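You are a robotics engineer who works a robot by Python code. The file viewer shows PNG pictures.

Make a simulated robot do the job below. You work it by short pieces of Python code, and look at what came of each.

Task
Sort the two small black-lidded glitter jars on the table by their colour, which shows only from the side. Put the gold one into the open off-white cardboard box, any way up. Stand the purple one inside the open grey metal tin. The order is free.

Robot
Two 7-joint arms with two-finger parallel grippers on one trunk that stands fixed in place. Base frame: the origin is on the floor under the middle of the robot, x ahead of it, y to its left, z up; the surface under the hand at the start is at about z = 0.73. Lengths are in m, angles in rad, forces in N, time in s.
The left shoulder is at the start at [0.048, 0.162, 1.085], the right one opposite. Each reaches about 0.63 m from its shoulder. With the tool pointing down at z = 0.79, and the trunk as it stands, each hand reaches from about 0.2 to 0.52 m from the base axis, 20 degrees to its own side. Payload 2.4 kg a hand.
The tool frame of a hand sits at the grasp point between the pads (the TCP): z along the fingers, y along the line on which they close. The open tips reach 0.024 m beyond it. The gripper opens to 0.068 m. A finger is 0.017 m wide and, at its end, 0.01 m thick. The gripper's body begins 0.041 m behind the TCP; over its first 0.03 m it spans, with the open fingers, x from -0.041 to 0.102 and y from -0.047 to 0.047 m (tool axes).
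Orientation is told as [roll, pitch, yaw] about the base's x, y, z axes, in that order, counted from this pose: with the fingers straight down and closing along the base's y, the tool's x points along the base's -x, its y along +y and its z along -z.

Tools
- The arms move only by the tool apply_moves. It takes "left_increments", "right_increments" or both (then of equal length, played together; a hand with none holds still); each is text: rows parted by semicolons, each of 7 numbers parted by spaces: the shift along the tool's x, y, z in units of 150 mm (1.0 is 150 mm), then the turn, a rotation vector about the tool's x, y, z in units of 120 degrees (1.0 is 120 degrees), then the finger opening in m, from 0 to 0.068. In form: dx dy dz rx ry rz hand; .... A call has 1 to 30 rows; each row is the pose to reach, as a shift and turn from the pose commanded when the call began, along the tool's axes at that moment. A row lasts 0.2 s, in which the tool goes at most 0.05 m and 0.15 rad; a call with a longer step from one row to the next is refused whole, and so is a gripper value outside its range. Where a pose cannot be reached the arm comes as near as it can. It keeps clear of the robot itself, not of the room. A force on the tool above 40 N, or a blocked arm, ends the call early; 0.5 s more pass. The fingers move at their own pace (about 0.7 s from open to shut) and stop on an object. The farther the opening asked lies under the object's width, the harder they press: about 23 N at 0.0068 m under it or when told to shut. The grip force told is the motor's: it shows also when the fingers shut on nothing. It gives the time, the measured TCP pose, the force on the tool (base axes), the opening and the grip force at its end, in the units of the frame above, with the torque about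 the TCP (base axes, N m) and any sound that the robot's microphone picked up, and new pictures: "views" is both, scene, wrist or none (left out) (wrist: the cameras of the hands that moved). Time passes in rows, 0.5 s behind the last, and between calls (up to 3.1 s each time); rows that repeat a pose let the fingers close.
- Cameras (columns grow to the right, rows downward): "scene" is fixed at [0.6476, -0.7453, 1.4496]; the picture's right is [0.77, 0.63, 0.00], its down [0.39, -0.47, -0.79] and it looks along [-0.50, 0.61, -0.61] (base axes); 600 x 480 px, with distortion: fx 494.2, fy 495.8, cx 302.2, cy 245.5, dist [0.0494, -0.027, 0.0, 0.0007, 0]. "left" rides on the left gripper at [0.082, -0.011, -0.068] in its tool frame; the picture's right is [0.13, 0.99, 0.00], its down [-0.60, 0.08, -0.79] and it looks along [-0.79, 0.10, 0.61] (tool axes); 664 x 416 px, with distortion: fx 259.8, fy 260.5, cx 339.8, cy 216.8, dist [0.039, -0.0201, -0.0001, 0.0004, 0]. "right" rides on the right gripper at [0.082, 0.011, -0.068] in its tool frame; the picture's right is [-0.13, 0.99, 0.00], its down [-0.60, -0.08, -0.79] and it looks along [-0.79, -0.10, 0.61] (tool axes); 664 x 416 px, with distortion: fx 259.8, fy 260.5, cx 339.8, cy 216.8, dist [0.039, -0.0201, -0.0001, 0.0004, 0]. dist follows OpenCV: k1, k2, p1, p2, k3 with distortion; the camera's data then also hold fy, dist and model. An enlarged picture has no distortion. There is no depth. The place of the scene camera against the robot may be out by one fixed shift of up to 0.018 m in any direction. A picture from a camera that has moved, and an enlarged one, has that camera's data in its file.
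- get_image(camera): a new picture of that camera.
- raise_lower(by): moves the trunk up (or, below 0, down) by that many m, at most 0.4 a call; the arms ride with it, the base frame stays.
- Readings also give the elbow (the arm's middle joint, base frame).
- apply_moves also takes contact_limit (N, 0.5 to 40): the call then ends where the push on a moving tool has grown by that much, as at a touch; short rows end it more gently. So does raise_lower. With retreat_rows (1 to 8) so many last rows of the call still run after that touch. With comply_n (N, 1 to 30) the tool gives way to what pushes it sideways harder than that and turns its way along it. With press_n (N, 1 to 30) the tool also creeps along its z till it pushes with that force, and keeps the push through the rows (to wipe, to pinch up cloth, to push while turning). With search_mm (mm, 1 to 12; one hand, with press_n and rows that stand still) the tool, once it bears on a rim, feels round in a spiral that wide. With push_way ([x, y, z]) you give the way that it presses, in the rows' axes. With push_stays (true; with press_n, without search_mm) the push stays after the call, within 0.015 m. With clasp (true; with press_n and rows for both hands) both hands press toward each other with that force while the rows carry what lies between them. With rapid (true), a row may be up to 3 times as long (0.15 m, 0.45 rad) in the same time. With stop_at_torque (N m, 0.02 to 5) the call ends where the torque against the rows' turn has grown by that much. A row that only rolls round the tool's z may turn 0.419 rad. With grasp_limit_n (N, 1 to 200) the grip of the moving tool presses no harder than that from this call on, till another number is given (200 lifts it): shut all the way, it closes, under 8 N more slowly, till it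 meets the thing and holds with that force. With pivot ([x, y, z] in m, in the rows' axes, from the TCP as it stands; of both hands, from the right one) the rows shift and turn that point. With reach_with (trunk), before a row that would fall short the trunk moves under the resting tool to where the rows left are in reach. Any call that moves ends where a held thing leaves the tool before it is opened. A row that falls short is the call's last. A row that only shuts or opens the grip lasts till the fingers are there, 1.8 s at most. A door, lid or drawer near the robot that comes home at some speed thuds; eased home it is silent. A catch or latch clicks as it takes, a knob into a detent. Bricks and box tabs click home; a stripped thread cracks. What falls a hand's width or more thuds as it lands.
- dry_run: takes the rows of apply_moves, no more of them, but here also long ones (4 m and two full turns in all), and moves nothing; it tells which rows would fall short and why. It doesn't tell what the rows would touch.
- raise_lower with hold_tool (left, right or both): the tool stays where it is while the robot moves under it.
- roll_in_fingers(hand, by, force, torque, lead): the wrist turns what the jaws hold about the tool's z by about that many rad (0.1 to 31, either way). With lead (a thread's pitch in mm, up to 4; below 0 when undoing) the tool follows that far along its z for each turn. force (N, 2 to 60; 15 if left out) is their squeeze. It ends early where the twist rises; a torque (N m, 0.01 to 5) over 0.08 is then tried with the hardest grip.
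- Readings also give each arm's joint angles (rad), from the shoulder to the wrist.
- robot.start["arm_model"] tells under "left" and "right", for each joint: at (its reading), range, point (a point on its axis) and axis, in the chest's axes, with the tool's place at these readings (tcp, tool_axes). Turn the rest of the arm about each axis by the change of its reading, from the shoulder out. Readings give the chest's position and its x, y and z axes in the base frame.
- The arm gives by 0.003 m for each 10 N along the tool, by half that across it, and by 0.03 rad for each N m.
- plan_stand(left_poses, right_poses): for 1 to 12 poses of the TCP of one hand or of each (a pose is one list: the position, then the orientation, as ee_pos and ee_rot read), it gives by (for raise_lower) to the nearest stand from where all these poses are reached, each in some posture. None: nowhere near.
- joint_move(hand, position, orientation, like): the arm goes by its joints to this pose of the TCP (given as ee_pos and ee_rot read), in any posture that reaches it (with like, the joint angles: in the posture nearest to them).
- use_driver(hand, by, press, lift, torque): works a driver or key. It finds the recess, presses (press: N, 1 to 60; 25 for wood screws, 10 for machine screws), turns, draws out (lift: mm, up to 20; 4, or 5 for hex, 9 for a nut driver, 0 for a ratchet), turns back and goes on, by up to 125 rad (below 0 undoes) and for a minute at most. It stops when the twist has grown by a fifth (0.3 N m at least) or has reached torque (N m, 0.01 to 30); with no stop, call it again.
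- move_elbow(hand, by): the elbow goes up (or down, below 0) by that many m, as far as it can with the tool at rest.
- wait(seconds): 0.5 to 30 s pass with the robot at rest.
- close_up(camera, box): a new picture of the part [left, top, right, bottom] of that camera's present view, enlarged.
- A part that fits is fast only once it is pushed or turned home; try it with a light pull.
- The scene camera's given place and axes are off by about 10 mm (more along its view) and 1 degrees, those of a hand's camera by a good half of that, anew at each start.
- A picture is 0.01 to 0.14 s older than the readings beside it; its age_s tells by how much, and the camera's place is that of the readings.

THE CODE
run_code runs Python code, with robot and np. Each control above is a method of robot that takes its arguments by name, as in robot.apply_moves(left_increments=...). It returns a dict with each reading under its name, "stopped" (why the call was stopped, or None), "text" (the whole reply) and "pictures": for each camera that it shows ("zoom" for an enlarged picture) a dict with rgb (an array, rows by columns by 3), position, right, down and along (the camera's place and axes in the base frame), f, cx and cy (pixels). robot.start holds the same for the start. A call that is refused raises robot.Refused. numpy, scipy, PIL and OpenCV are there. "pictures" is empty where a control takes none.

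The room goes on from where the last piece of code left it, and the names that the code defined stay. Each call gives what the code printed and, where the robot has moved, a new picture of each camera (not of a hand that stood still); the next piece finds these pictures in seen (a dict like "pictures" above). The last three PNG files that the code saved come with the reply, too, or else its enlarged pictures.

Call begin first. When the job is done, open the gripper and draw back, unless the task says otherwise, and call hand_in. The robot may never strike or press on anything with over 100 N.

Request:
begin()

```text
The code runs in /workdir/runs/start0.
time: 0.0
left_ee_pos: [0.3263, -0.0293, 1.1042]
left_ee_rot: [0.001, 0.001, 0.001]
left_contact_force: [-0.2, 0.0, 0.2]
left_torque: [0.03, -0.03, 0.01]
left_opening: 0.0681
left_grasp_force: 0.1
left_joint angles: [2.012, 0.115, -1.189, 1.438, 1.864, -2.011, 1.452]
left_elbow: [0.2726, 0.1666, 1.1716]
right_ee_pos: [0.308, -0.3457, 1.1298]
right_ee_rot: [-0.002, 0.003, -0.001]
right_contact_force: [-0.4, -0.2, -0.3]
right_torque: [-0.02, 0.02, -0.01]
right_opening: 0.068
right_grasp_force: 0.2
right_joint angles: [2.885, 1.124, -2.286, 1.466, 1.976, -2.019, 0.257]
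right_elbow: [0.1071, -0.3683, 1.1933]
trunk travel left (down, up): [-0.3, 0.55]
chest position: [0.0331, -0.0026, 1.0867]
chest axes: [[0.9929, 0.0001, -0.1187], [0.0002, 1.0, 0.0022], [0.1187, -0.0022, 0.9929]]
at 0 s; pictures: scene, right, left
```

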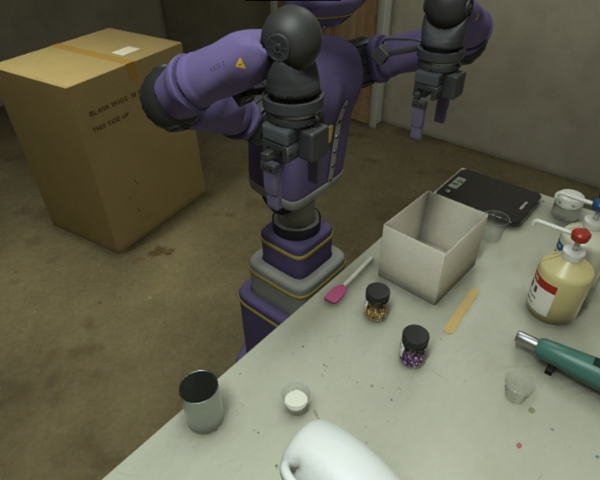

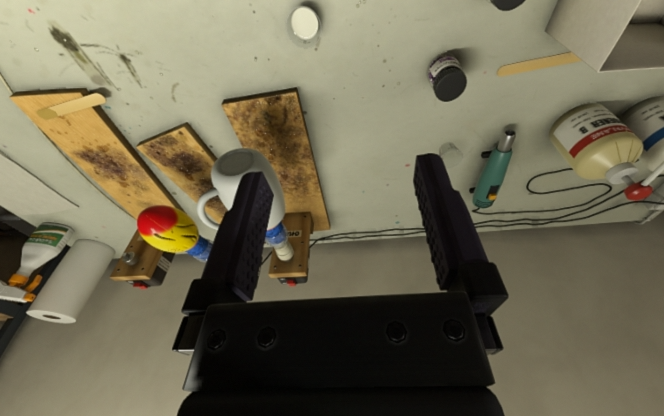

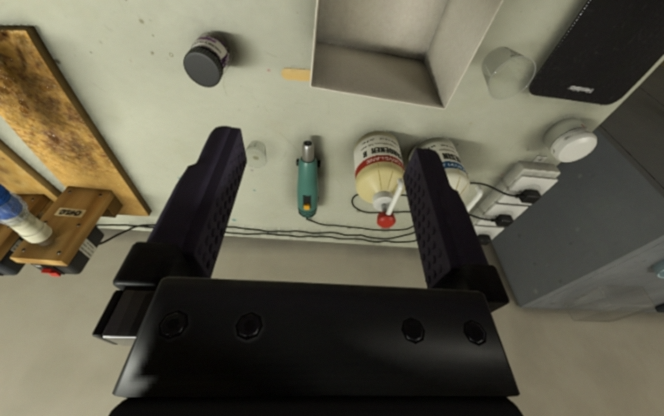

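```python
import numpy as np, cv2
from PIL import Image
S=robot.start
print(S.keys())
for k,v in S['pictures'].items():
    print(k,{a:(b if a!='rgb' else b.shape) for a,b in v.items()})
print(S['arm_model'])
z1=robot.close_up(camera='scene',box=[320,250,460,390])
z2=robot.close_up(camera='scene',box=[150,340,330,460])
z3=robot.close_up(camera='scene',box=[350,170,530,330])
print(z1['text'])
```

```text
dict_keys(['stopped', 'text', 'time', 'left_ee_pos', 'left_ee_rot', 'left_contact_force', 'left_torque', 'left_opening', 'left_grasp_force', 'left_joint angles', 'left_elbow', 'right_ee_pos', 'right_ee_rot', 'right_contact_force', 'right_torque', 'right_opening', 'right_grasp_force', 'right_joint angles', 'right_elbow', 'trunk travel left (down, up)', 'chest position', 'chest axes', 'pictures', 'arm_model'])
scene {'position': array([ 0.6476, -0.7453,  1.4496]), 'right': array([0.7728, 0.6347, 0.    ]), 'down': array([ 0.3872, -0.4714, -0.7924]), 'along': array([-0.5029,  0.6123, -0.6101]), 'f': 494.2, 'cx': 302.2, 'cy': 245.5, 'fy': 495.8, 'dist': array([ 0.0494, -0.027 ,  0.    ,  0.0007,  0.    ]), 'model': 'radial', 'age_s': 0.016, 'rgb': (480, 600, 3)}
right {'position': array([ 0.2257, -0.335 ,  1.197 ]), 'right': array([ 0.1289,  0.9916, -0.0017]), 'down': array([ 0.6037, -0.0771,  0.7935]), 'along': array([ 0.7868, -0.1033, -0.6087]), 'f': 259.8, 'cx': 339.8, 'cy': 216.8, 'fy': 260.5, 'dist': array([ 0.039 , -0.0201, -0.0001,  0.0004,  0.    ]), 'model': 'radial', 'age_s': 0.024, 'rgb': (416, 664, 3)}
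left {'position': array([ 0.2449, -0.0393,  1.1724]), 'right': array([-0.1302,  0.9914,  0.003 ]), 'down': array([0.6057, 0.0771, 0.792 ]), 'along': array([ 0.785 ,  0.1049, -0.6105]), 'f': 259.8, 'cx': 339.8, 'cy': 216.8, 'fy': 260.5, 'dist': array([ 0.039 , -0.0201, -0.0001,  0.0004,  0.    ]), 'model': 'radial', 'age_s': 0.04, 'rgb': (416, 664, 3)}
{'left': {'at': [2.01167, 0.11554, -1.18857, 1.43763, 1.86401, -2.01062, 1.45176], 'range': [[-1.15192, 2.96706], [-0.40143, 2.56563], [-2.56563, 2.56563], [0.03491, 2.51327], [-2.86234, 2.86234], [-2.00713, 2.00713], [-3.00197, 3.00197]], 'point': [[0.0149, 0.1035, -0.0003], [0.015, 0.1647, -0.0005], [0.0793, 0.173, 0.0302], [0.2277, 0.1683, 0.112], [0.2551, 0.1111, 0.1527], [0.2634, -0.0236, 0.2184], [0.2701, -0.0237, 0.1639]], 'axis': [[-0.0003, -1.0, 0.0022], [-0.4309, 0.0021, 0.9024], [-0.8964, -0.116, -0.4278], [0.4386, -0.3724, -0.8179], [-0.0551, 0.8973, -0.438], [-0.9855, -0.1195, -0.1207], [-0.1218, 0.0025, 0.9925]], 'slides': [False, False, False, False, False, False, False], 'tcp': [0.2836, -0.024, 0.0537], 'tool_axes': [[-0.9926, -0.0008, -0.1218], [-0.0005, 1.0, -0.0026], [0.1218, -0.0025, -0.9925]]}, 'right': {'at': [2.88468, 1.12486, -2.28638, 1.46677, 1.97624, -2.01952, 0.25569], 'range': [[-1.15192, 2.96706], [-0.40143, 2.56563], [-2.56563, 2.56563], [0.03491, 2.51327], [-2.86234, 2.86234], [-2.00713, 2.00713], [-3.00197, 3.00197]], 'point': [[0.0149, -0.0987, 0.0001], [0.0149, -0.1598, 0.0003], [0.0226, -0.2245, 0.0304], [0.0617, -0.3669, 0.1136], [0.1197, -0.3749, 0.1611], [0.2416, -0.3402, 0.2415], [0.2483, -0.3405, 0.1869]], 'axis': [[-0.0003, -1.0, 0.0022], [0.9683, -0.0008, -0.2496], [0.1074, -0.9013, 0.4196], [-0.5831, 0.2848, 0.7609], [0.8121, 0.231, 0.5358], [0.2512, -0.9672, 0.0363], [0.1223, -0.0054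, -0.9925]], 'slides': [False, False, False, False, False, False, False], 'tcp': [0.2619, -0.3411, 0.0768], 'tool_axes': [[-0.9925, -0.0009, -0.1223], [-0.0002, 1.0, -0.0055], [0.1223, -0.0054, -0.9925]]}}
3.44 times; it has an f, cx and cy of its own
at 0 s; pictures: 002_zoom.png, 003_zoom.png, 004_zoom.png
```

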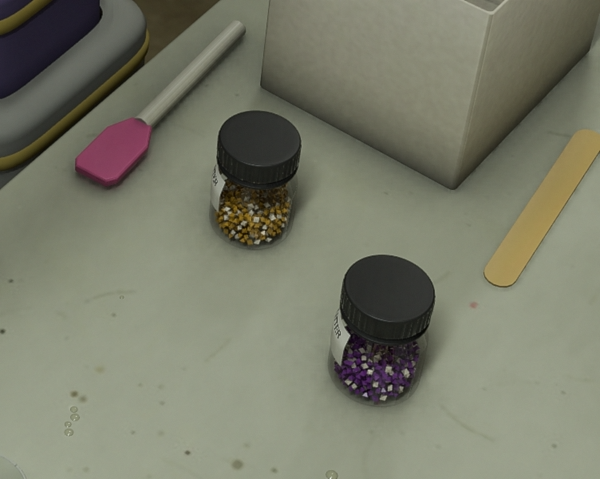

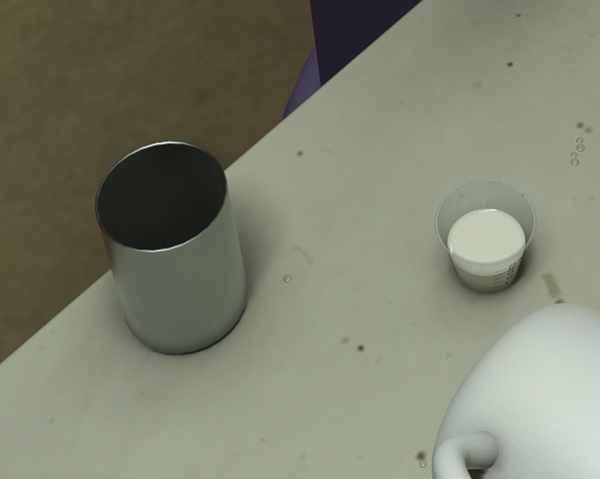

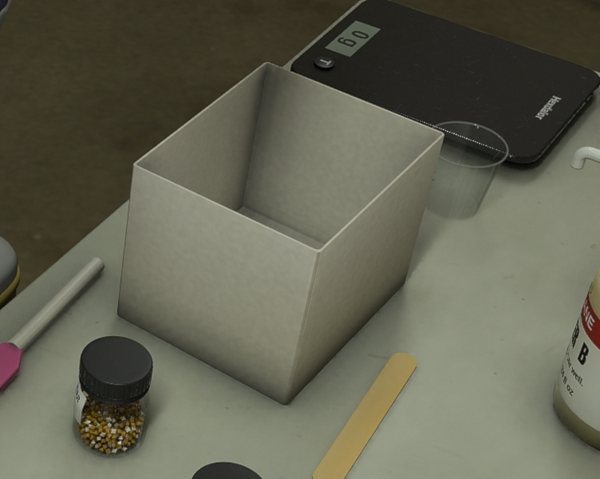

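```python
from scipy.spatial.transform import Rotation as Rot
def ray(p,u,v):
    f=p['f']; fy=p.get('fy',f)
    if 'dist' in p and p['dist'] is not None and np.any(p['dist']):
        K=np.array([[f,0,p['cx']],[0,fy,p['cy']],[0,0,1.]])
        x,y=cv2.undistortPoints(np.array([[[u,v]]],float),K,np.array(p['dist'],float))[0,0]
    else:
        x,y=(u-p['cx'])/f,(v-p['cy'])/fy
    d=x*np.array(p['right'])+y*np.array(p['down'])+np.array(p['along'])
    return np.array(p['position']),d/np.linalg.norm(d)
def onz(p,u,v,z):
    o,d=ray(p,u,v); return o+d*(z-o[2])/d[2]
def proj(p,X):
    X=np.array(X,float)-p['position']
    c=np.array([X@p['right'],X@p['down'],X@p['along']])
    f=p['f']; fy=p.get('fy',f)
    K=np.array([[f,0,p['cx']],[0,fy,p['cy']],[0,0,1.]])
    d=np.array(p.get('dist',np.zeros(5)),float) if p.get('dist') is not None else np.zeros(5)
    return cv2.projectPoints(c.reshape(1,1,3),np.zeros(3),np.zeros(3),K,d)[0][0,0]
def tri(obs):
    A=np.zeros((3,3));b=np.zeros(3)
    for p,u,v in obs:
        o,d=ray(p,u,v);M=np.eye(3)-np.outer(d,d);A+=M;b+=M@o
    X=np.linalg.solve(A,b)
    return X,[np.round(proj(p,X)-[u,v],1) for p,u,v in obs]
np.set_printoptions(precision=4,suppress=True)
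Z1,Z2,Z3=[z['pictures']['zoom'] for z in (z1,z2,z3)]
print({a:b for a,b in Z1.items() if a!='rgb'})
P=S['pictures']
print('purple lid',tri([(Z1,388,287),(P['right'],450,84),(P['left'],203,68)]))
print('purple lid LR',tri([(P['right'],450,84),(P['left'],203,68)]))
print('purple base',onz(Z1,377,375,.73))
print('gold base',onz(Z1,253,220,.73))
for z in (.78,.79,.80): print('lids',z,onz(Z1,388,287,z),onz(Z1,260,138,z),np.linalg.norm(onz(Z1,342,287,z)-onz(Z1,434,287,z)))
print('tin base',onz(Z2,186,305,.73))
for z in (.80,.81,.82,.83): print('tin top',z,onz(Z2,161,196,z),np.linalg.norm(onz(Z2,96,205,z)-onz(Z2,226,187,z)))
for n,uv in dict(a=(119,313),b=(286,404),c=(405,284)).items(): print('box base',onz(Z3,*uv,.73))
for z in (.83,.84,.85):
  print(z,[onz(Z3,*uv,z) for uv in [(134,163),(319,251),(443,131),(267,63)]])
print(tri([(Z3,319,251),(P['left'],312,86),(P['right'],599,70)]))
print(tri([(Z3,443,131),(P['left'],445,107)]))
```

```text
{'position': array([ 0.6476, -0.7453,  1.4496]), 'right': array([0.7728, 0.6347, 0.    ]), 'down': array([ 0.3872, -0.4714, -0.7924]), 'along': array([-0.5029,  0.6123, -0.6101]), 'f': 1702.3, 'cx': -0.9, 'cy': -15.4, 'age_s': 0.016}
purple lid (array([ 0.4268, -0.1931,  0.8176]), [array([-22.1,  13.7]), array([ 7.5, -1.7]), array([0.7, 8.1])])
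purple lid LR (array([ 0.4295, -0.1987,  0.8031]), [array([ 0.4, -4. ]), array([0.2, 4.5])])
purple base [ 0.4272 -0.1591  0.73  ]
gold base [ 0.3135 -0.1036  0.73  ]
lids 0.78 [ 0.4179 -0.1446  0.78  ] [ 0.3041 -0.0899  0.78  ] 0.04819700405398804
lids 0.79 [ 0.4213 -0.1536  0.79  ] [ 0.3093 -0.0996  0.79  ] 0.047477216060350255
lids 0.8 [ 0.4248 -0.1626  0.8   ] [ 0.3144 -0.1094  0.8   ] 0.04675742806671242
tin base [ 0.2276 -0.4818  0.73  ]
tin top 0.8 [ 0.2158 -0.4759  0.8   ] 0.06032972258680514
tin top 0.81 [ 0.2224 -0.48    0.81  ] 0.059401001487870336
tin top 0.82 [ 0.2291 -0.4842  0.82  ] 0.058472280388935566
tin top 0.83 [ 0.2357 -0.4883  0.83  ] 0.05754355929000072
box base [0.2523 0.0032 0.73  ]
box base [ 0.3923 -0.005   0.73  ]
box base [0.4012 0.1686 0.73  ]
0.83 [array([0.2264, 0.0465, 0.83  ]), array([0.3765, 0.0377, 0.83  ]), array([0.3823, 0.228 , 0.83  ]), array([0.2346, 0.232 , 0.83  ])]
0.84 [array([0.2332, 0.0338, 0.84  ]), array([0.3809, 0.0251, 0.84  ]), array([0.3865, 0.2123, 0.84  ]), array([0.2412, 0.2162, 0.84  ])]
0.85 [array([0.24 , 0.021, 0.85 ]), array([0.3852, 0.0125, 0.85  ]), array([0.3908, 0.1966, 0.85  ]), array([0.2479, 0.2005, 0.85  ])]
(array([ 0.3986, -0.0497,  0.8827]), [array([-17.2,  16.1]), array([0.3, 9.3]), array([12.1, -1.7])])
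(array([0.4026, 0.1139, 0.8895]), [array([-20.1,  10.8]), array([ 4.5, 11.4])])
at 0 s; pictures: none, as the robot has not moved
```

```python
R0=np.diag([-1.,1,-1])
def Rof(rpy): return Rot.from_euler('xyz',rpy).as_matrix()@R0
def rpyof(R): return Rot.from_matrix(R@R0.T).as_euler('xyz')
ST={'last':S}
def pose(h):
    L=ST['last']; return np.array(L[h+'_ee_pos'],float),Rof(L[h+'_ee_rot'])
def upd(r):
    d=dict(ST['last']); d.update({k:v for k,v in r.items()}); ST['last']=d; return r
GR={'left':0.068,'right':0.068}
def mkrows(h,wps,step=0.04,astep=0.12,hold=0,grip=None):
    p0,Rr=pose(h); rows=[]; pp,RR=p0,Rr
    g=GR[h] if grip is None else grip
    for p,R in wps:
        p=np.array(p,float)
        if R is None: R=RR
        elif np.ndim(R)==1: R=Rof(R)
        rv=Rot.from_matrix(RR.T@R).as_rotvec()
        n=int(max(1,np.ceil(np.linalg.norm(p-pp)/step),np.ceil(np.linalg.norm(rv)/astep)))
        for i in range(1,n+1):
            t=i/n
            pi=pp+(p-pp)*t; Ri=RR@Rot.from_rotvec(rv*t).as_matrix()
            rows.append(np.r_[Rr.T@(pi-p0)/0.15,Rot.from_matrix(Rr.T@Ri).as_rotvec()/np.radians(120),g])
        pp,RR=p,R
    rows+= [rows[-1]]*hold
    return rows
def txt(rows): return '; '.join(' '.join('%.5f'%x for x in r) for r in rows)
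def show(r,h):
    print('t',r.get('time'),'stopped',r.get('stopped'),h,'pos',r.get(h+'_ee_pos'),'rot',r.get(h+'_ee_rot'),'F',r.get(h+'_contact_force'),'T',r.get(h+'_torque'),'open',r.get(h+'_opening'),'gf',r.get(h+'_grasp_force'),'q',r.get(h+'_joint angles'),'elbow',r.get(h+'_elbow'))
    for k in r:
        if 'sound' in k: print(k,r[k])
def go(h,wps,step=0.04,astep=0.12,hold=1,grip=None,views='none',**kw):
    rows=mkrows(h,wps,step,astep,hold,grip)
    assert len(rows)<=30,len(rows)
    if grip is not None: GR[h]=grip
    a={h+'_increments':txt(rows)}
    if views!='none': a['views']=views
    r=upd(robot.apply_moves(**a,**kw)); show(r,h); return r
def dry(h,wps,step=0.04,astep=0.12):
    rows=mkrows(h,wps,step,astep)
    r=robot.dry_run(**{h+'_increments':txt(rows)}); print(len(rows),r['text']); return r
dry('right',[([0.28,-0.30,0.98],[0,0,0.5])])
dry('right',[([0.20,-0.42,0.98],[0,0,-1.0])])
dry('right',[([0.23,-0.49,0.98],[0,0,0]),([0.23,-0.49,0.83],[0,0,0])])
dry('right',[([0.43,-0.19,0.98],[0,0,0]),([0.43,-0.19,0.80],[0,0,0])])
dry('right',[([0.31,-0.13,0.98],[0,0,0]),([0.31,-0.13,0.80],[0,0,0])])
dry('left',[([0.30,0.25,1.1],[0,0,0])])
```

```text
5 every row is in reach
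9 right hand would fall short: row 2, 3, 4, 5, 6, 7, 8, 9 (row 2: joint 1, 6 at its end (1 is at the shoulder); short by 0.012 m and 0.052 rad; another posture of the arm reaches the last pose; with reach_with the robot looks for a place from which the rows are in reach)
10 right hand would fall short: row 2, 3, 4, 5, 6, 7, 8, 9, 10 (row 2: joint 1, 6 at its end (1 is at the shoulder); short by 0.023 m and 0.0 rad; another posture of the arm reaches the last pose; with reach_with the robot looks for a place from which the rows are in reach)
12 every row is in reach
12 every row is in reach
8 every row is in reach
at 0 s; pictures: scene
```

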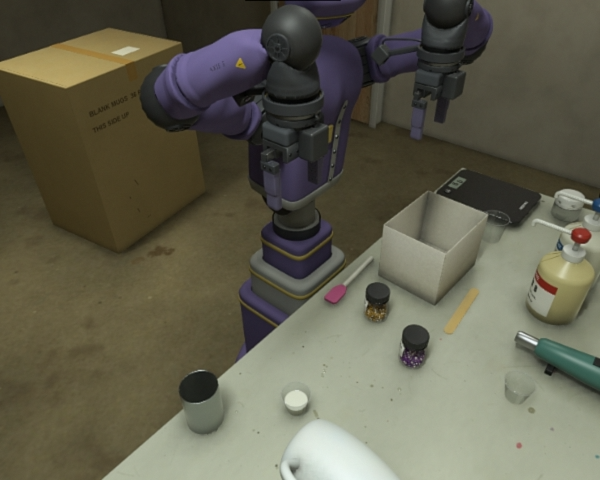

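```python
V={}
r=go('left',[([0.28,0.22,1.08],[0,0,0])],hold=2,views='wrist')
V['l1']=r['pictures']['left']
r=go('right',[([0.28,-0.30,0.98],[0,0,0.5])],hold=3,views='both')
V['r1']=r['pictures']['right']
```

```text
t 2.6 stopped None left pos [0.279, 0.2226, 1.0796] rot [0.001, 0.001, 0.001] F [0.4, -0.6, -0.8] T [-0.03, 0.0, 0.01] open 0.0681 gf 0.0 q [2.243, 1.18, -1.492, 2.044, 2.059, -1.984, 0.977] elbow [0.1447, 0.373, 1.1485]
t 5.1 stopped None right pos [0.279, -0.2985, 0.9793] rot [-0.002, -0.005, 0.498] F [-0.4, -0.7, 0.3] T [0.03, 0.0, -0.03] open 0.068 gf 0.1 q [2.538, 1.517, -2.166, 2.121, 1.737, -1.759, 0.11] elbow [0.0847, -0.402, 1.0991]
at 5 s; pictures: scene, right, left
```

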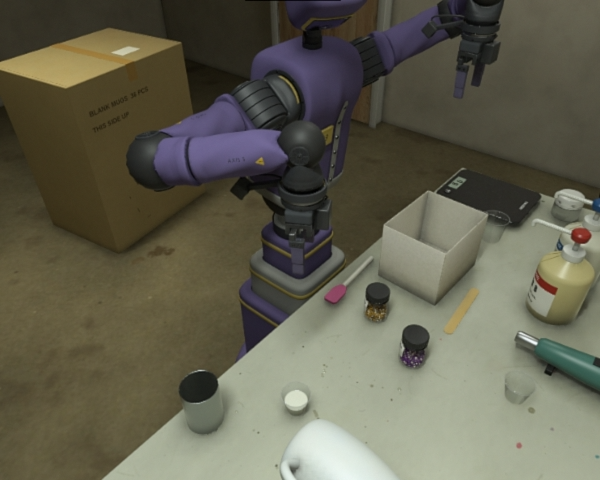

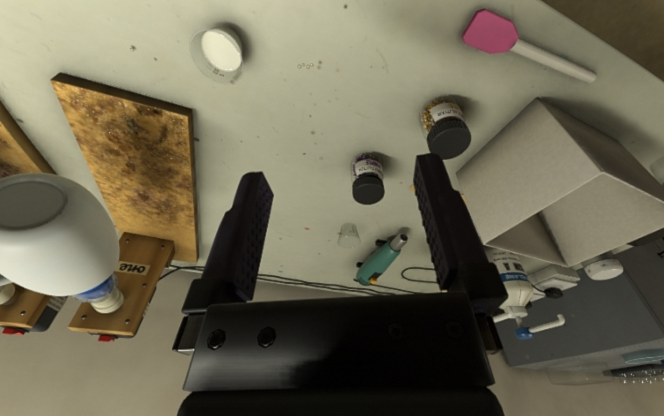

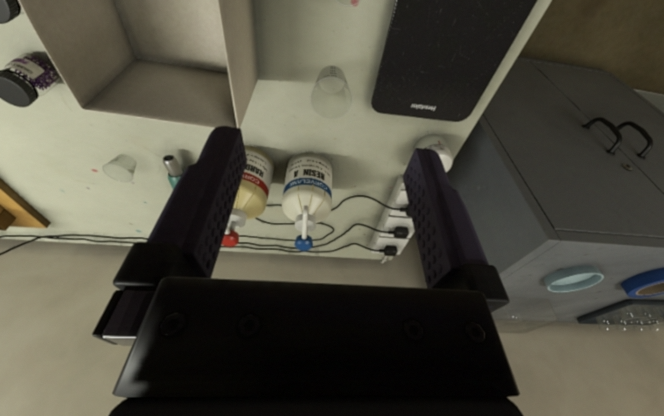

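```python
def zoom(cam,box,name=None):
    z=robot.close_up(camera=cam,box=[int(x) for x in box])['pictures']['zoom']
    if name: V[name]=z
    return z
def zoomat(cam,X,half=50,name=None):
    p=robot.get_image(camera=cam)['pictures'][cam]
    u,v=proj(p,X); H,W=p['rgb'].shape[:2]
    hw=half*W/H
    u=np.clip(u,hw,W-hw); v=np.clip(v,half,H-half)
    return zoom(cam,[u-hw,v-half,u+hw,v+half],name)
def save(name,fn=None): Image.fromarray(V[name]['rgb']).save((fn or name)+'.png')
zoom('right',[320,85,510,215],'r1z'); save('r1z')
r=go('right',[([0.33,-0.17,0.93],[0,0.35,0.0])],hold=3,views='both')
V['r2']=r['pictures']['right']
```

```text
t 7.0 stopped None right pos [0.3283, -0.1712, 0.9289] rot [0.001, 0.353, 0.009] F [0.1, -0.1, -0.2] T [0.01, -0.02, 0.01] open 0.068 gf 0.1 q [2.119, 0.775, -2.154, 1.759, 2.091, -1.497, 0.794] elbow [0.2232, -0.3146, 1.1466]
at 7 s; pictures: scene, right, r1z.png
```

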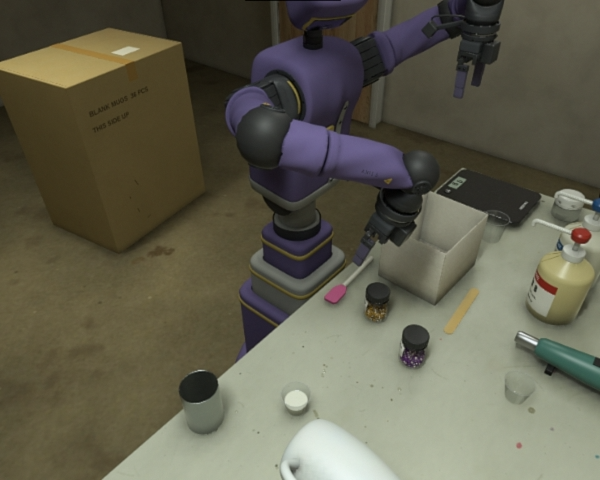

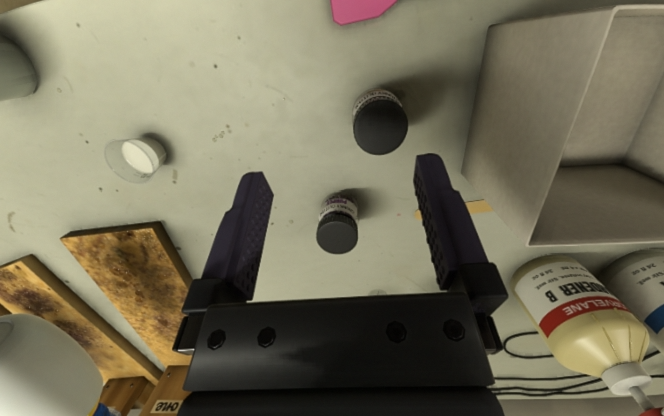

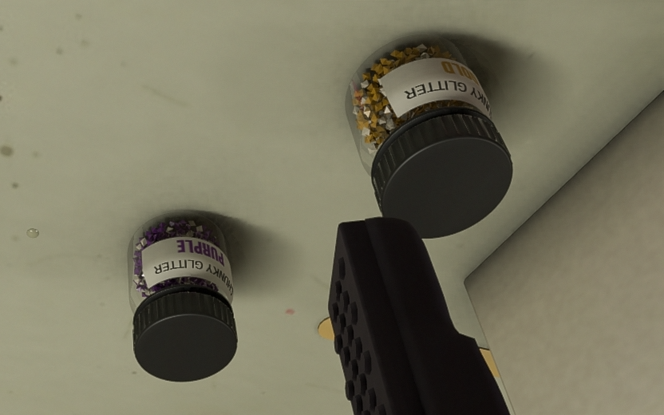

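```python
zoom('right',[230,75,520,257],'r2z'); save('r2z')
print(tri([(V['r1z'],185,347),(V['r2'],337,235),(P['right'],450,84)]))
print(tri([(V['r1z'],447,187),(V['r2'],380,127)]))
print(tri([(V['r1z'],464,281),(V['r2'],463,170)]))
dry('right',[([0.30,-0.30,0.95],[0,0.2,-0.4]),([0.27,-0.42,0.95],[0,0.4,-0.6])])
dry('right',[([0.30,-0.30,0.95],[0,0.2,-0.4]),([0.25,-0.42,0.93],[0,0.0,-1.2])])
dry('right',[([0.30,-0.30,0.95],[0,0.2,-0.4]),([0.25,-0.47,0.93],[0,0.3,0])])
for yaw in (0.5,0,-0.5,-1,-1.5):
    print(yaw,robot.plan_stand(right_poses=[[0.23,-0.5,0.84,0,0,yaw],[0.23,-0.5,0.93,0,0,yaw]])['text'])
```

```text
(array([ 0.44  , -0.1935,  0.7979]), [array([-1.1, -5. ]), array([-1.3,  0.3]), array([1.7, 1. ])])
(array([ 0.3315, -0.1434,  0.8003]), [array([-0.9,  0.8]), array([ 0.1, -0.4])])
(array([ 0.4081, -0.0464,  0.7333]), [array([ 2.6, -2.1]), array([-0.6,  1.3])])
8 every row is in reach
11 every row is in reach
9 every row is in reach
0.5 by: -0.1
0 by: -0.1
-0.5 by: -0.1
-1 by: -0.1
-1.5 by: -0.1
at 7 s; pictures: scene, r2z.png
```

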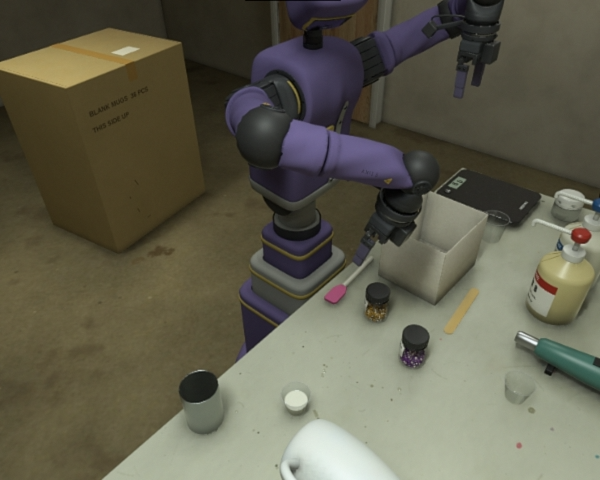

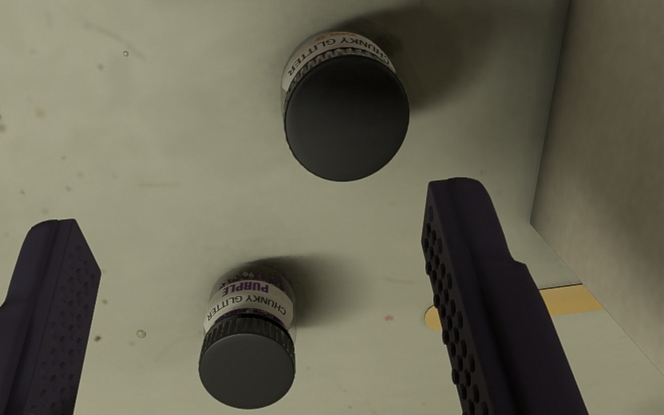

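```python
r=go('right',[([0.30,-0.30,0.95],[0,0.2,-0.4]),([0.25,-0.42,0.94],[0,0.15,-1.2])],hold=3,views='both')
V['r3']=r['pictures']['right']
zoomat('right',[0.245,-0.515,0.79],70,'r3z'); save('r3z')
```

```text
t 9.9 stopped None right pos [0.2499, -0.4187, 0.9417] rot [-0.006, 0.145, -1.21] F [-0.5, -0.6, -0.6] T [0.04, -0.01, -0.02] open 0.068 gf 0.1 q [2.384, 1.749, -2.051, 1.67, 1.613, -1.85, 1.182] elbow [0.0409, -0.4011, 1.0599]
at 10 s; pictures: scene, right, r3z.png
```

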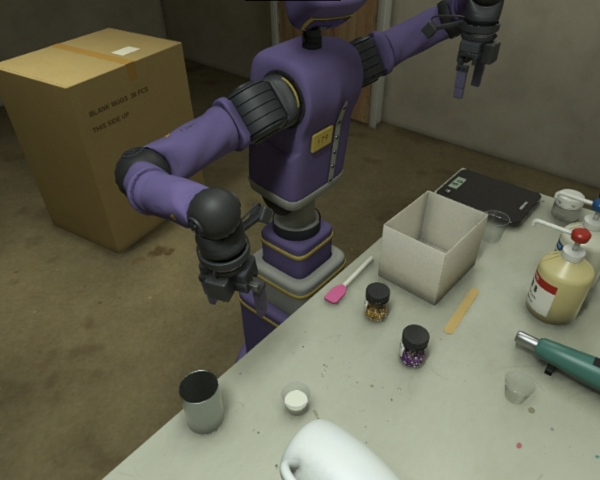

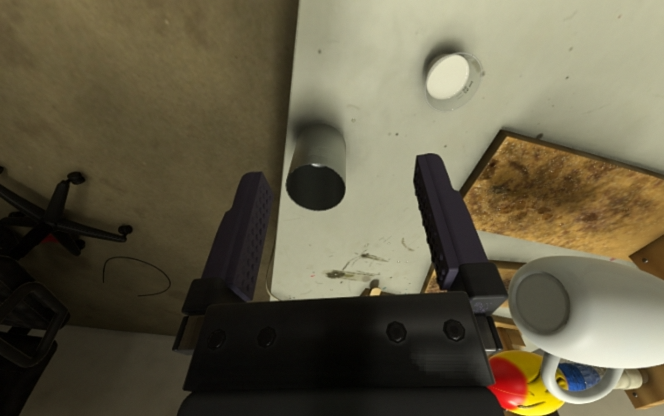

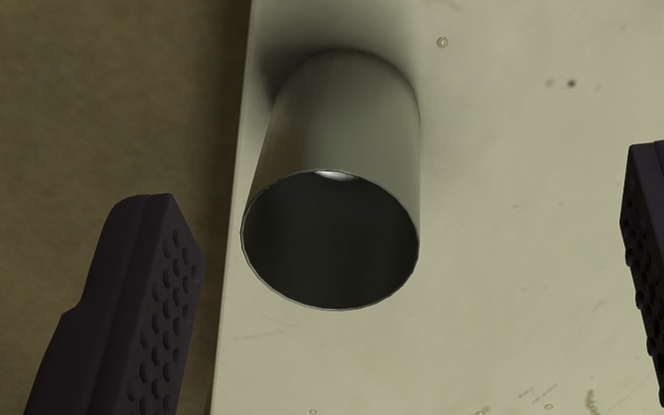

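```python
for z in (.81,.82,.83): print(z,onz(V['r3z'],330,240,z),np.linalg.norm(onz(V['r3z'],241,235,z)-onz(V['r3z'],419,246,z)))
dry('right',[([0.25,-0.46,0.94],[0,0.6,-1.2]),([0.25,-0.50,0.93],[0,0.8,-1.2])])
dry('right',[([0.25,-0.46,0.94],[0,0.5,-0.6]),([0.26,-0.50,0.92],[0,0.7,0])])
dry('right',[([0.26,-0.50,0.94],[0,0.5,-0.6])])
dry('right',[([0.25,-0.50,0.92],[0,0.2,-0.6])])
```

```text
0.81 [ 0.2455 -0.5135  0.81  ] 0.06081901816378506
0.82 [ 0.245  -0.5057  0.82  ] 0.057931125563415425
0.83 [ 0.2446 -0.4978  0.83  ] 0.05504323296304579
6 right hand would fall short: row 5, 6 (row 5: joint 6 at its end (1 is at the shoulder); short by 0.014 m and 0.07 rad; no clear posture reaches the last pose from here; with reach_with the robot looks for a place from which the rows are in reach)
12 every row is in reach
6 right hand would fall short: row 6 (row 6: the arm is stretched; short by 0.007 m and 0.052 rad; no clear posture reaches the last pose from here; it does with the tool turned by [-0.297, -0.436, 0.0] rad about the base axes; with reach_with the robot looks for a place from which the rows are in reach)
6 every row is in reach
at 10 s; pictures: scene
```

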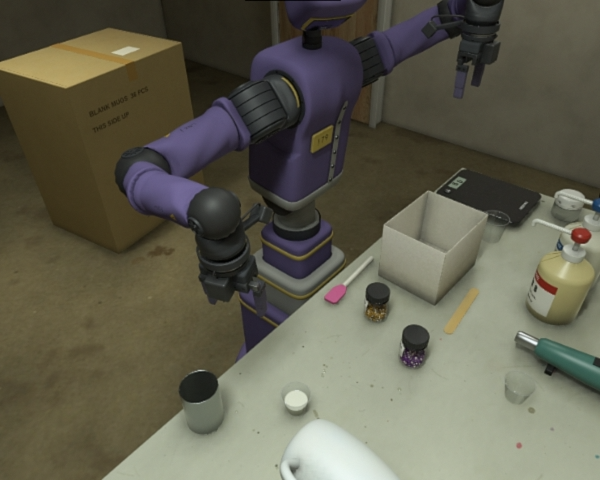

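```python
print('mug base',tri([(V['r3'],540,303),(V['r1'],30,203),(P['right'],236,162)]))
print('cup',tri([(V['r3'],448,76),(V['r1'],221,50),(V['r2'],141,155)]))
```

```text
mug base (array([ 0.46  , -0.5185,  0.8998]), [array([ 3. , -1.4]), array([-6. , -1.5]), array([0.8, 0. ])])
cup (array([ 0.3476, -0.4006,  0.7512]), [array([1.9, 0.1]), array([-0.4, -1.2]), array([-0.1, -0.7])])
at 10 s; pictures: none, as the robot has not moved
```

```python
r=go('right',[([0.25,-0.46,0.95],[0,0.45,-0.6]),([0.255,-0.495,0.93],[0,0.7,0])],hold=3,views='both')
V['r4']=r['pictures']['right']
zoomat('right',[0.245,-0.51,0.82],80,'r4z'); save('r4z')
```

```text
t 13.5 stopped None right pos [0.2573, -0.4985, 0.929] rot [0.014, 0.699, 0.014] F [-0.4, -0.9, 0.0] T [-0.02, -0.01, -0.02] open 0.068 gf 0.0 q [1.81, 1.026, -2.232, 0.511, 1.702, -1.946, -0.637] elbow [0.1903, -0.3541, 1.0914]
at 13 s; pictures: scene, right, r4z.png
```

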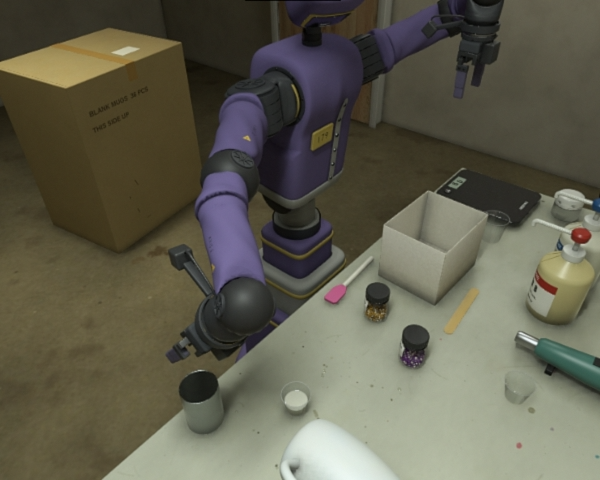

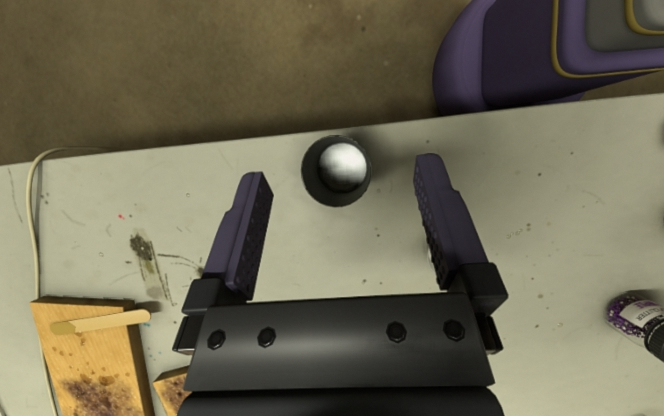

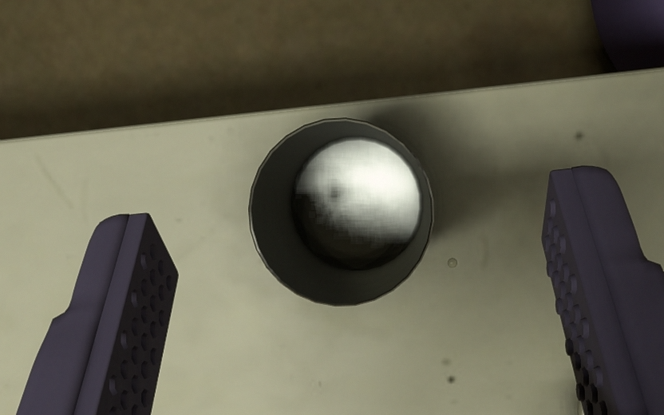

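```python
TP={}
def tcp_from_cam(p):
    # nominal camera axes in tool frame from the start picture
    return None
p0=P['right']; Rs=Rof(S['right_ee_rot']); ts=np.array(S['right_ee_pos'])
Cn=np.c_[p0['right'],p0['down'],p0['along']]
print(Rs.T@Cn, Rs.T@(p0['position']-ts))
for nm,uv in dict(Lf=((147,214),(178,274)),Rf=((551,171),(543,240))).items():
    pp,RR=pose('right')
    for q in uv:
        o,d=ray(V['r4z'],*q); o=RR.T@(o-pp); d=RR.T@d
        print(nm,o+d*(0.024-o[2])/d[2])
zoom('right',[280,115,400,225],'r4zz'); save('r4zz')
r=go('right',[([0.235,-0.49,0.90],[0,0.1,0.0])],hold=3,views='both')
V['r5']=r['pictures']['right']
zoomat('right',[0.245,-0.51,0.80],80,'r5z'); save('r5z')
```

```text
[[-0.1279 -0.6014 -0.7887]
 [ 0.9917 -0.0781 -0.1013]
 [-0.0007 -0.7952  0.6065]] [ 0.0825  0.0105 -0.067 ]
Lf [ 0.0026 -0.036   0.024 ]
Lf [-0.0138 -0.0357  0.024 ]
Rf [0.0035 0.0359 0.024 ]
Rf [-0.0131  0.0362  0.024 ]
t 15.7 stopped None right pos [0.2329, -0.4874, 0.9006] rot [-0.008, 0.099, 0.003] F [-0.2, 0.8, -0.2] T [0.02, 0.02, 0.0] open 0.068 gf 0.1 q [2.182, 1.738, -2.037, 1.456, 1.456, -1.676, -0.269] elbow [0.0375, -0.4011, 1.0678]
at 16 s; pictures: scene, right, r4zz.png, r5z.png
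```

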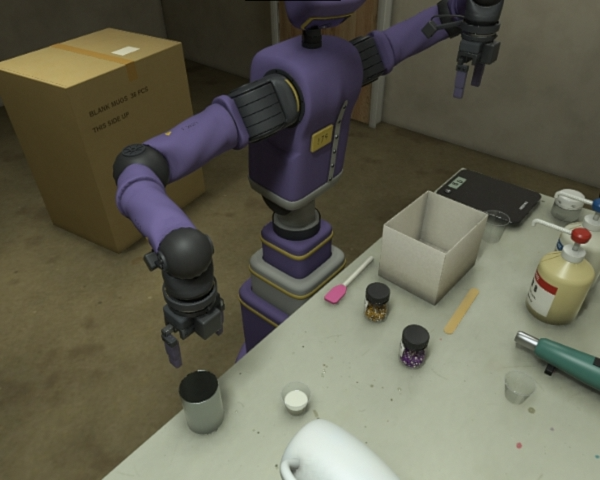

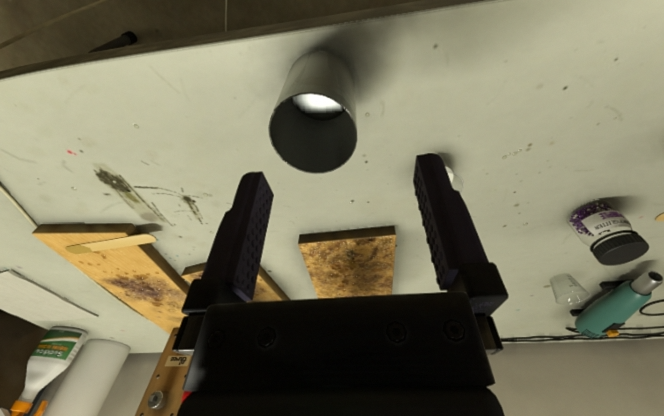

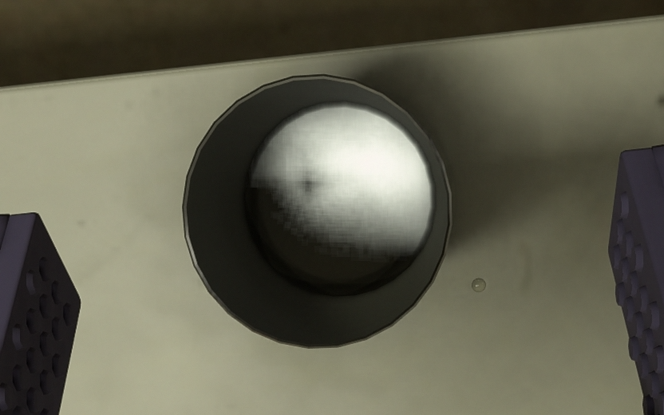

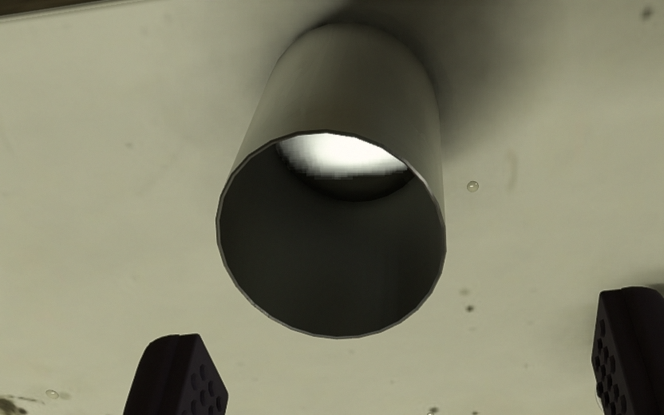

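```python
from scipy.optimize import least_squares
from scipy import ndimage as ndi
Cn_t=np.array([[-0.1279,-0.6014,-0.7887],[0.9917,-0.0781,-0.1013],[-0.0007,-0.7952,0.6065]])
def corr(p,x):
    # x: shift (camera axes) and small turn (camera axes)
    C=np.c_[p['right'],p['down'],p['along']]
    q=dict(p); q['position']=p['position']+C@x[:3]; C2=C@Rot.from_rotvec(x[3:6]).as_matrix()
    q['right'],q['down'],q['along']=C2.T
    return q
def edge_fit(img,c,ax,ang=0,rng=6,n=60,sign=0,arcs=None):
    g=ndi.gaussian_filter(img.astype(float).mean(2),0.7); out=[]
    for t in np.linspace(0,2*np.pi,n,endpoint=False):
        if arcs is not None and not any(a<=np.degrees(t)<=b for a,b in arcs): continue
        e=np.array([ax[0]*np.cos(t),ax[1]*np.sin(t)]); nn=np.array([ax[1]*np.cos(t),ax[0]*np.sin(t)]); nn/=np.linalg.norm(nn)
        Rm=np.array([[np.cos(ang),-np.sin(ang)],[np.sin(ang),np.cos(ang)]]); e=Rm@e; nn=Rm@nn
        s=np.arange(-rng,rng+.01,.25); pts=np.array(c)+e+s[:,None]*nn
        v=ndi.map_coordinates(g,[pts[:,1],pts[:,0]],order=1); dv=np.gradient(v)
        i=np.argmax(np.abs(dv) if sign==0 else sign*dv); out.append(pts[i])
    return np.array(out)
rims={}
rims['r3z']=edge_fit(V['r3z']['rgb'],(330,240),(89,70),0.12,rng=5,sign=1)
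rims['r4zz']=edge_fit(V['r4zz']['rgb'],(317.5,211),(134,137),0,rng=5,sign=1)
rims['r5z']=edge_fit(V['r5z']['rgb'],(331,234),(115,104),0.2,rng=6,sign=1)
lidsG={'r2z':edge_fit(V['r2z']['rgb'],(346.5,120),(62,61),0,rng=4,sign=1,arcs=[(0,180)]),
       'r1z':edge_fit(V['r1z']['rgb'],(447,187),(67,49),-0.35,rng=5,sign=1,arcs=[(0,100)])}
lidsP={'r2z':edge_fit(V['r2z']['rgb'],(247,371),(48,38),0,rng=4,sign=1,arcs=[(0,180)]),
       'r1z':edge_fit(V['r1z']['rgb'],(185,347),(52,34),-0.08,rng=4,sign=1,arcs=[(10,170)])}
ims=[]
for nm in ['r3z','r4zz','r5z','r2z','r1z']:
    im=V[nm]['rgb'].copy()
    for D in (rims,lidsG,lidsP):
        for q in D.get(nm,[]): cv2.circle(im,tuple(int(round(a)) for a in q),1,(255,0,0),-1)
    ims.append(im)
ims=[cv2.resize(i,(664,416)) for i in ims]
Image.fromarray(np.vstack([np.hstack(ims[:2]),np.hstack(ims[2:4]),np.hstack([ims[4],ims[4]*0])])).save('edges.png')
print([V[n]['rgb'].shape for n in ['r3z','r4zz','r5z','r2z','r1z']],{a:b for a,b in V['r5z'].items() if a!='rgb'})
```

```text
[(415, 664, 3), (415, 664, 3), (415, 664, 3), (415, 664, 3), (415, 664, 3)] {'position': array([ 0.158 , -0.4767,  0.9762]), 'right': array([ 0.1249,  0.992 , -0.0188]), 'down': array([ 0.6789, -0.0716,  0.7308]), 'along': array([ 0.7236, -0.104 , -0.6824]), 'f': 680.0, 'cx': 400.8, 'cy': 451.5, 'age_s': 0.015}
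at 16 s; pictures: edges.png
```

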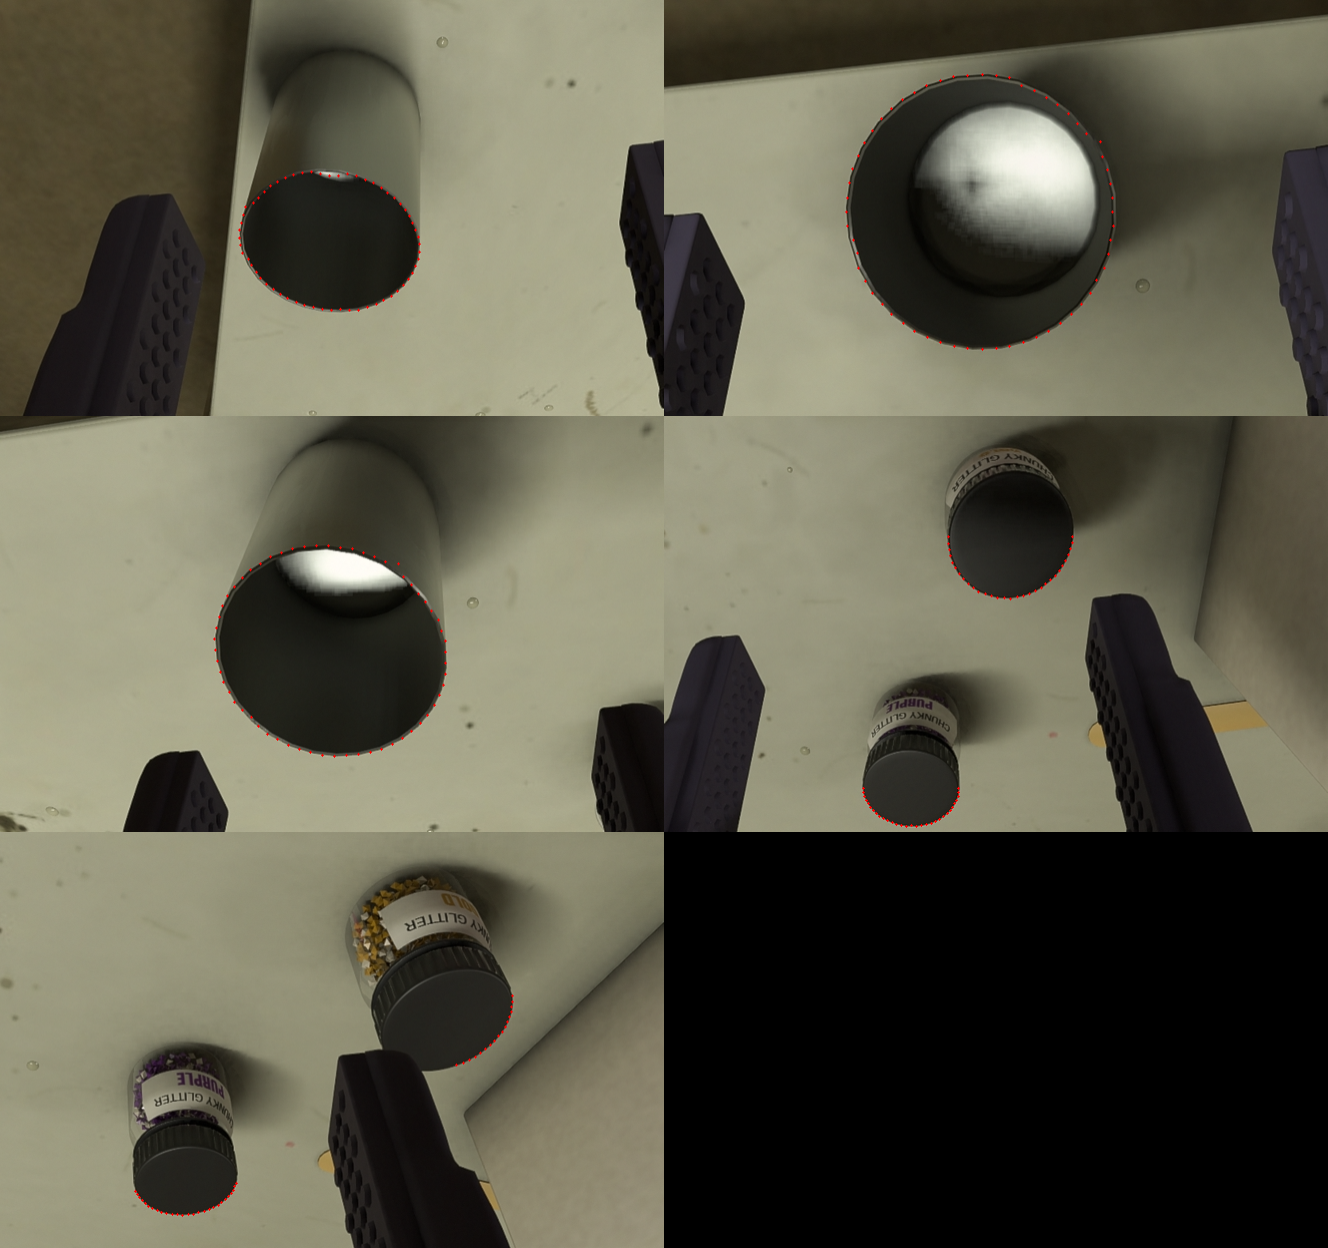

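```python
V['r0']=P['right']
marks={
 'A':[('r3z',442,42),('r4z',452,263),('r4zz',478,285),('r5z',472,186)],
 'B':[('r3z',571,83),('r4z',451,379),('r5z',470,308)],
 'B2':[('r3z',549,82),('r4z',446,362),('r5z',466,292)],
 'C':[('r3',319,51),('r4z',579,135),('r5z',647,13)],
 'pink':[('r1z',290,311),('r2z',388,318)],
 'D':[('r1z',33,233),('r2z',141,334)],
 'D2':[('r1z',7,151),('r2z',64,299)],
 'corner':[('r1z',464,281),('r2z',531,223)],
 'red':[('r4',121,216),('r5',69,152)],
 'board':[('r1',192,110),('r2',161,222),('r0',297,88),('r5',394,226)],
 'board2':[('r1',52,78),('r2',61,238),('r0',222,103),('r5',299,243),('r3',503,134)],
}
for k,o in marks.items(): print(k,tri([(V[n],u,v) for n,u,v in o]))
del marks['board'],marks['board2']
names=list(marks)
def circ_res(p,pts,c,rad):
    out=[]
    for u,v in pts:
        X=onz(p,u,v,c[2]); out.append((np.linalg.norm(X[:2]-c[:2])-rad))
    return np.array(out)
views=['r1z','r2z','r3z','r4z','r4zz','r5z','r3','r4','r5']
def fun(x):
    Q={n:corr(V[n],x[:6]) for n in views}; res=[x[:3]/0.004,x[3:6]/0.008]
    zt=x[6]; tin=x[7:10]; rt=x[10]; g=np.r_[x[11:13],x[15]]; pu=np.r_[x[13:15],x[15]]; rl=x[16]
    for i,k in enumerate(names):
        X=np.r_[x[17+2*i:19+2*i],zt]
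        for n,u,v in marks[k]:
            res.append((onz(Q[n],u,v,zt)-X)[:2]/0.001)
    for n,pts in rims.items(): res.append(circ_res(Q[n],pts,tin,rt)/0.0015)
    for n,pts in lidsG.items(): res.append(circ_res(Q[n],pts,g,rl)/0.0015)
    for n,pts in lidsP.items(): res.append(circ_res(Q[n],pts,pu,rl)/0.0015)
    return np.concatenate(res)
x0=np.r_[np.zeros(6),.733,.245,-.51,.82,.029,.3315,-.1434,.44,-.1935,.8,.023,np.concatenate([onz(V[marks[k][0][0]],*marks[k][0][1:],.733)[:2] for k in names])]
sol=least_squares(fun,x0,loss='soft_l1',x_scale=0.01); X=sol.x
print('cam',X[:6],'in tool',Cn_t@X[:3]); print('table',X[6],'tin',X[7:11],'gold',X[11:13],'purple',X[13:15],'lid z,r',X[15:17]); print(np.round(sol.fun[:60],1), np.std(sol.fun))
print('sd',np.sqrt(np.diag(np.linalg.inv(sol.jac.T@sol.jac)))[:17])
Q=corr(V['r4z'],X[:6]); C=np.c_[V['r4z']['right'],V['r4z']['down'],V['r4z']['along']]; RR=C@Cn_t.T; pp=V['r4z']['position']-RR@np.array([.082,.011,-.068])
for q in ((147,214),(178,274),(551,171),(543,240)):
    o,d=ray(Q,*q); o=RR.T@(o-pp); d=RR.T@d; print(o+d*(0.024-o[2])/d[2])
```

```text
A (array([ 0.2754, -0.4692,  0.7349]), [array([3.7, 1.2]), array([-0.9, -1.7]), array([-0.9, -2.2]), array([ 1.6, -0.1])])
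B (array([ 0.328 , -0.4728,  0.7354]), [array([2.1, 1.3]), array([-0.8, -1.6]), array([ 1.1, -0.7])])
B2 (array([ 0.3196, -0.4743,  0.7358]), [array([2.6, 1.4]), array([-0.2, -1.9]), array([ 0.4, -0.7])])
C (array([ 0.2263, -0.4136,  0.7349]), [array([1.5, 0.9]), array([-0.1, -2.4]), array([ 1.6, -2.3])])
pink (array([ 0.4595, -0.1182,  0.7347]), [array([-0.6,  0.9]), array([ 0.2, -0.9])])
D (array([ 0.4589, -0.2597,  0.7341]), [array([-0.6,  1. ]), array([ 0.1, -0.9])])
D2 (array([ 0.4154, -0.2873,  0.7513]), [array([-7.7, 15.4]), array([  1.7, -13.1])])
corner (array([ 0.4095, -0.0475,  0.7343]), [array([-0.5,  0.5]), array([ 0.2, -0.6])])
red (array([ 0.2809, -0.7885,  0.7364]), [array([-1.7, -0.5]), array([2.3, 0.1])])
board (array([ 0.4454, -0.4399,  0.7316]), [array([-1.2, -0.4]), array([ 0.2, -0.6]), array([0.8, 0.2]), array([-0.2,  0.5])])
board2 (array([ 0.4097, -0.5145,  0.7946]), [array([28.4,  8.8]), array([-11.3,  -7.6]), array([ 19. , -11.7]), array([38.6,  8.1]), array([-45.5,  74.1])])
cam [ 0.0005 -0.0023  0.004  -0.0022  0.0004  0.0084] in tool [-0.0018  0.0003  0.0043]
table 0.735908529702242 tin [ 0.2464 -0.5074  0.8178  0.0286] gold [ 0.3334 -0.1427] purple [ 0.4405 -0.1919] lid z,r [0.7997 0.0218]
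[ 0.1 -0.6  1.  -0.3  0.   1.  -0.1  0.3  0.1  0.   0.  -0.1 -0.  -0.2
  0.1  0.2 -0.2 -0.1  0.1 -0.1 -0.1  0.  -0.1 -0.3  0.2  0.2 -0.4  0.6
  0.  -0.2  0.4 -0.3 -0.2 -0.1  0.2  0.1 -0.3 -0.7  0.3  0.7 -6.2  6.3
  6.2 -6.3  0.   0.2 -0.  -0.2  0.   0.6 -0.  -0.6  0.1  0.2  0.   0.2
  0.1  0.1  0.1  0.2] 0.7261754055275608
sd [0.0011 0.001  0.002  0.0036 0.0043 0.0037 0.0018 0.0006 0.0005 0.0011
 0.0004 0.0008 0.0006 0.0009 0.0006 0.0013 0.0004]
[ 0.0038 -0.0339  0.024 ]
[-0.0118 -0.0338  0.024 ]
[0.0037 0.0347 0.024 ]
[-0.0123  0.0348  0.024 ]
at 16 s; pictures: none, as the robot has not moved
```

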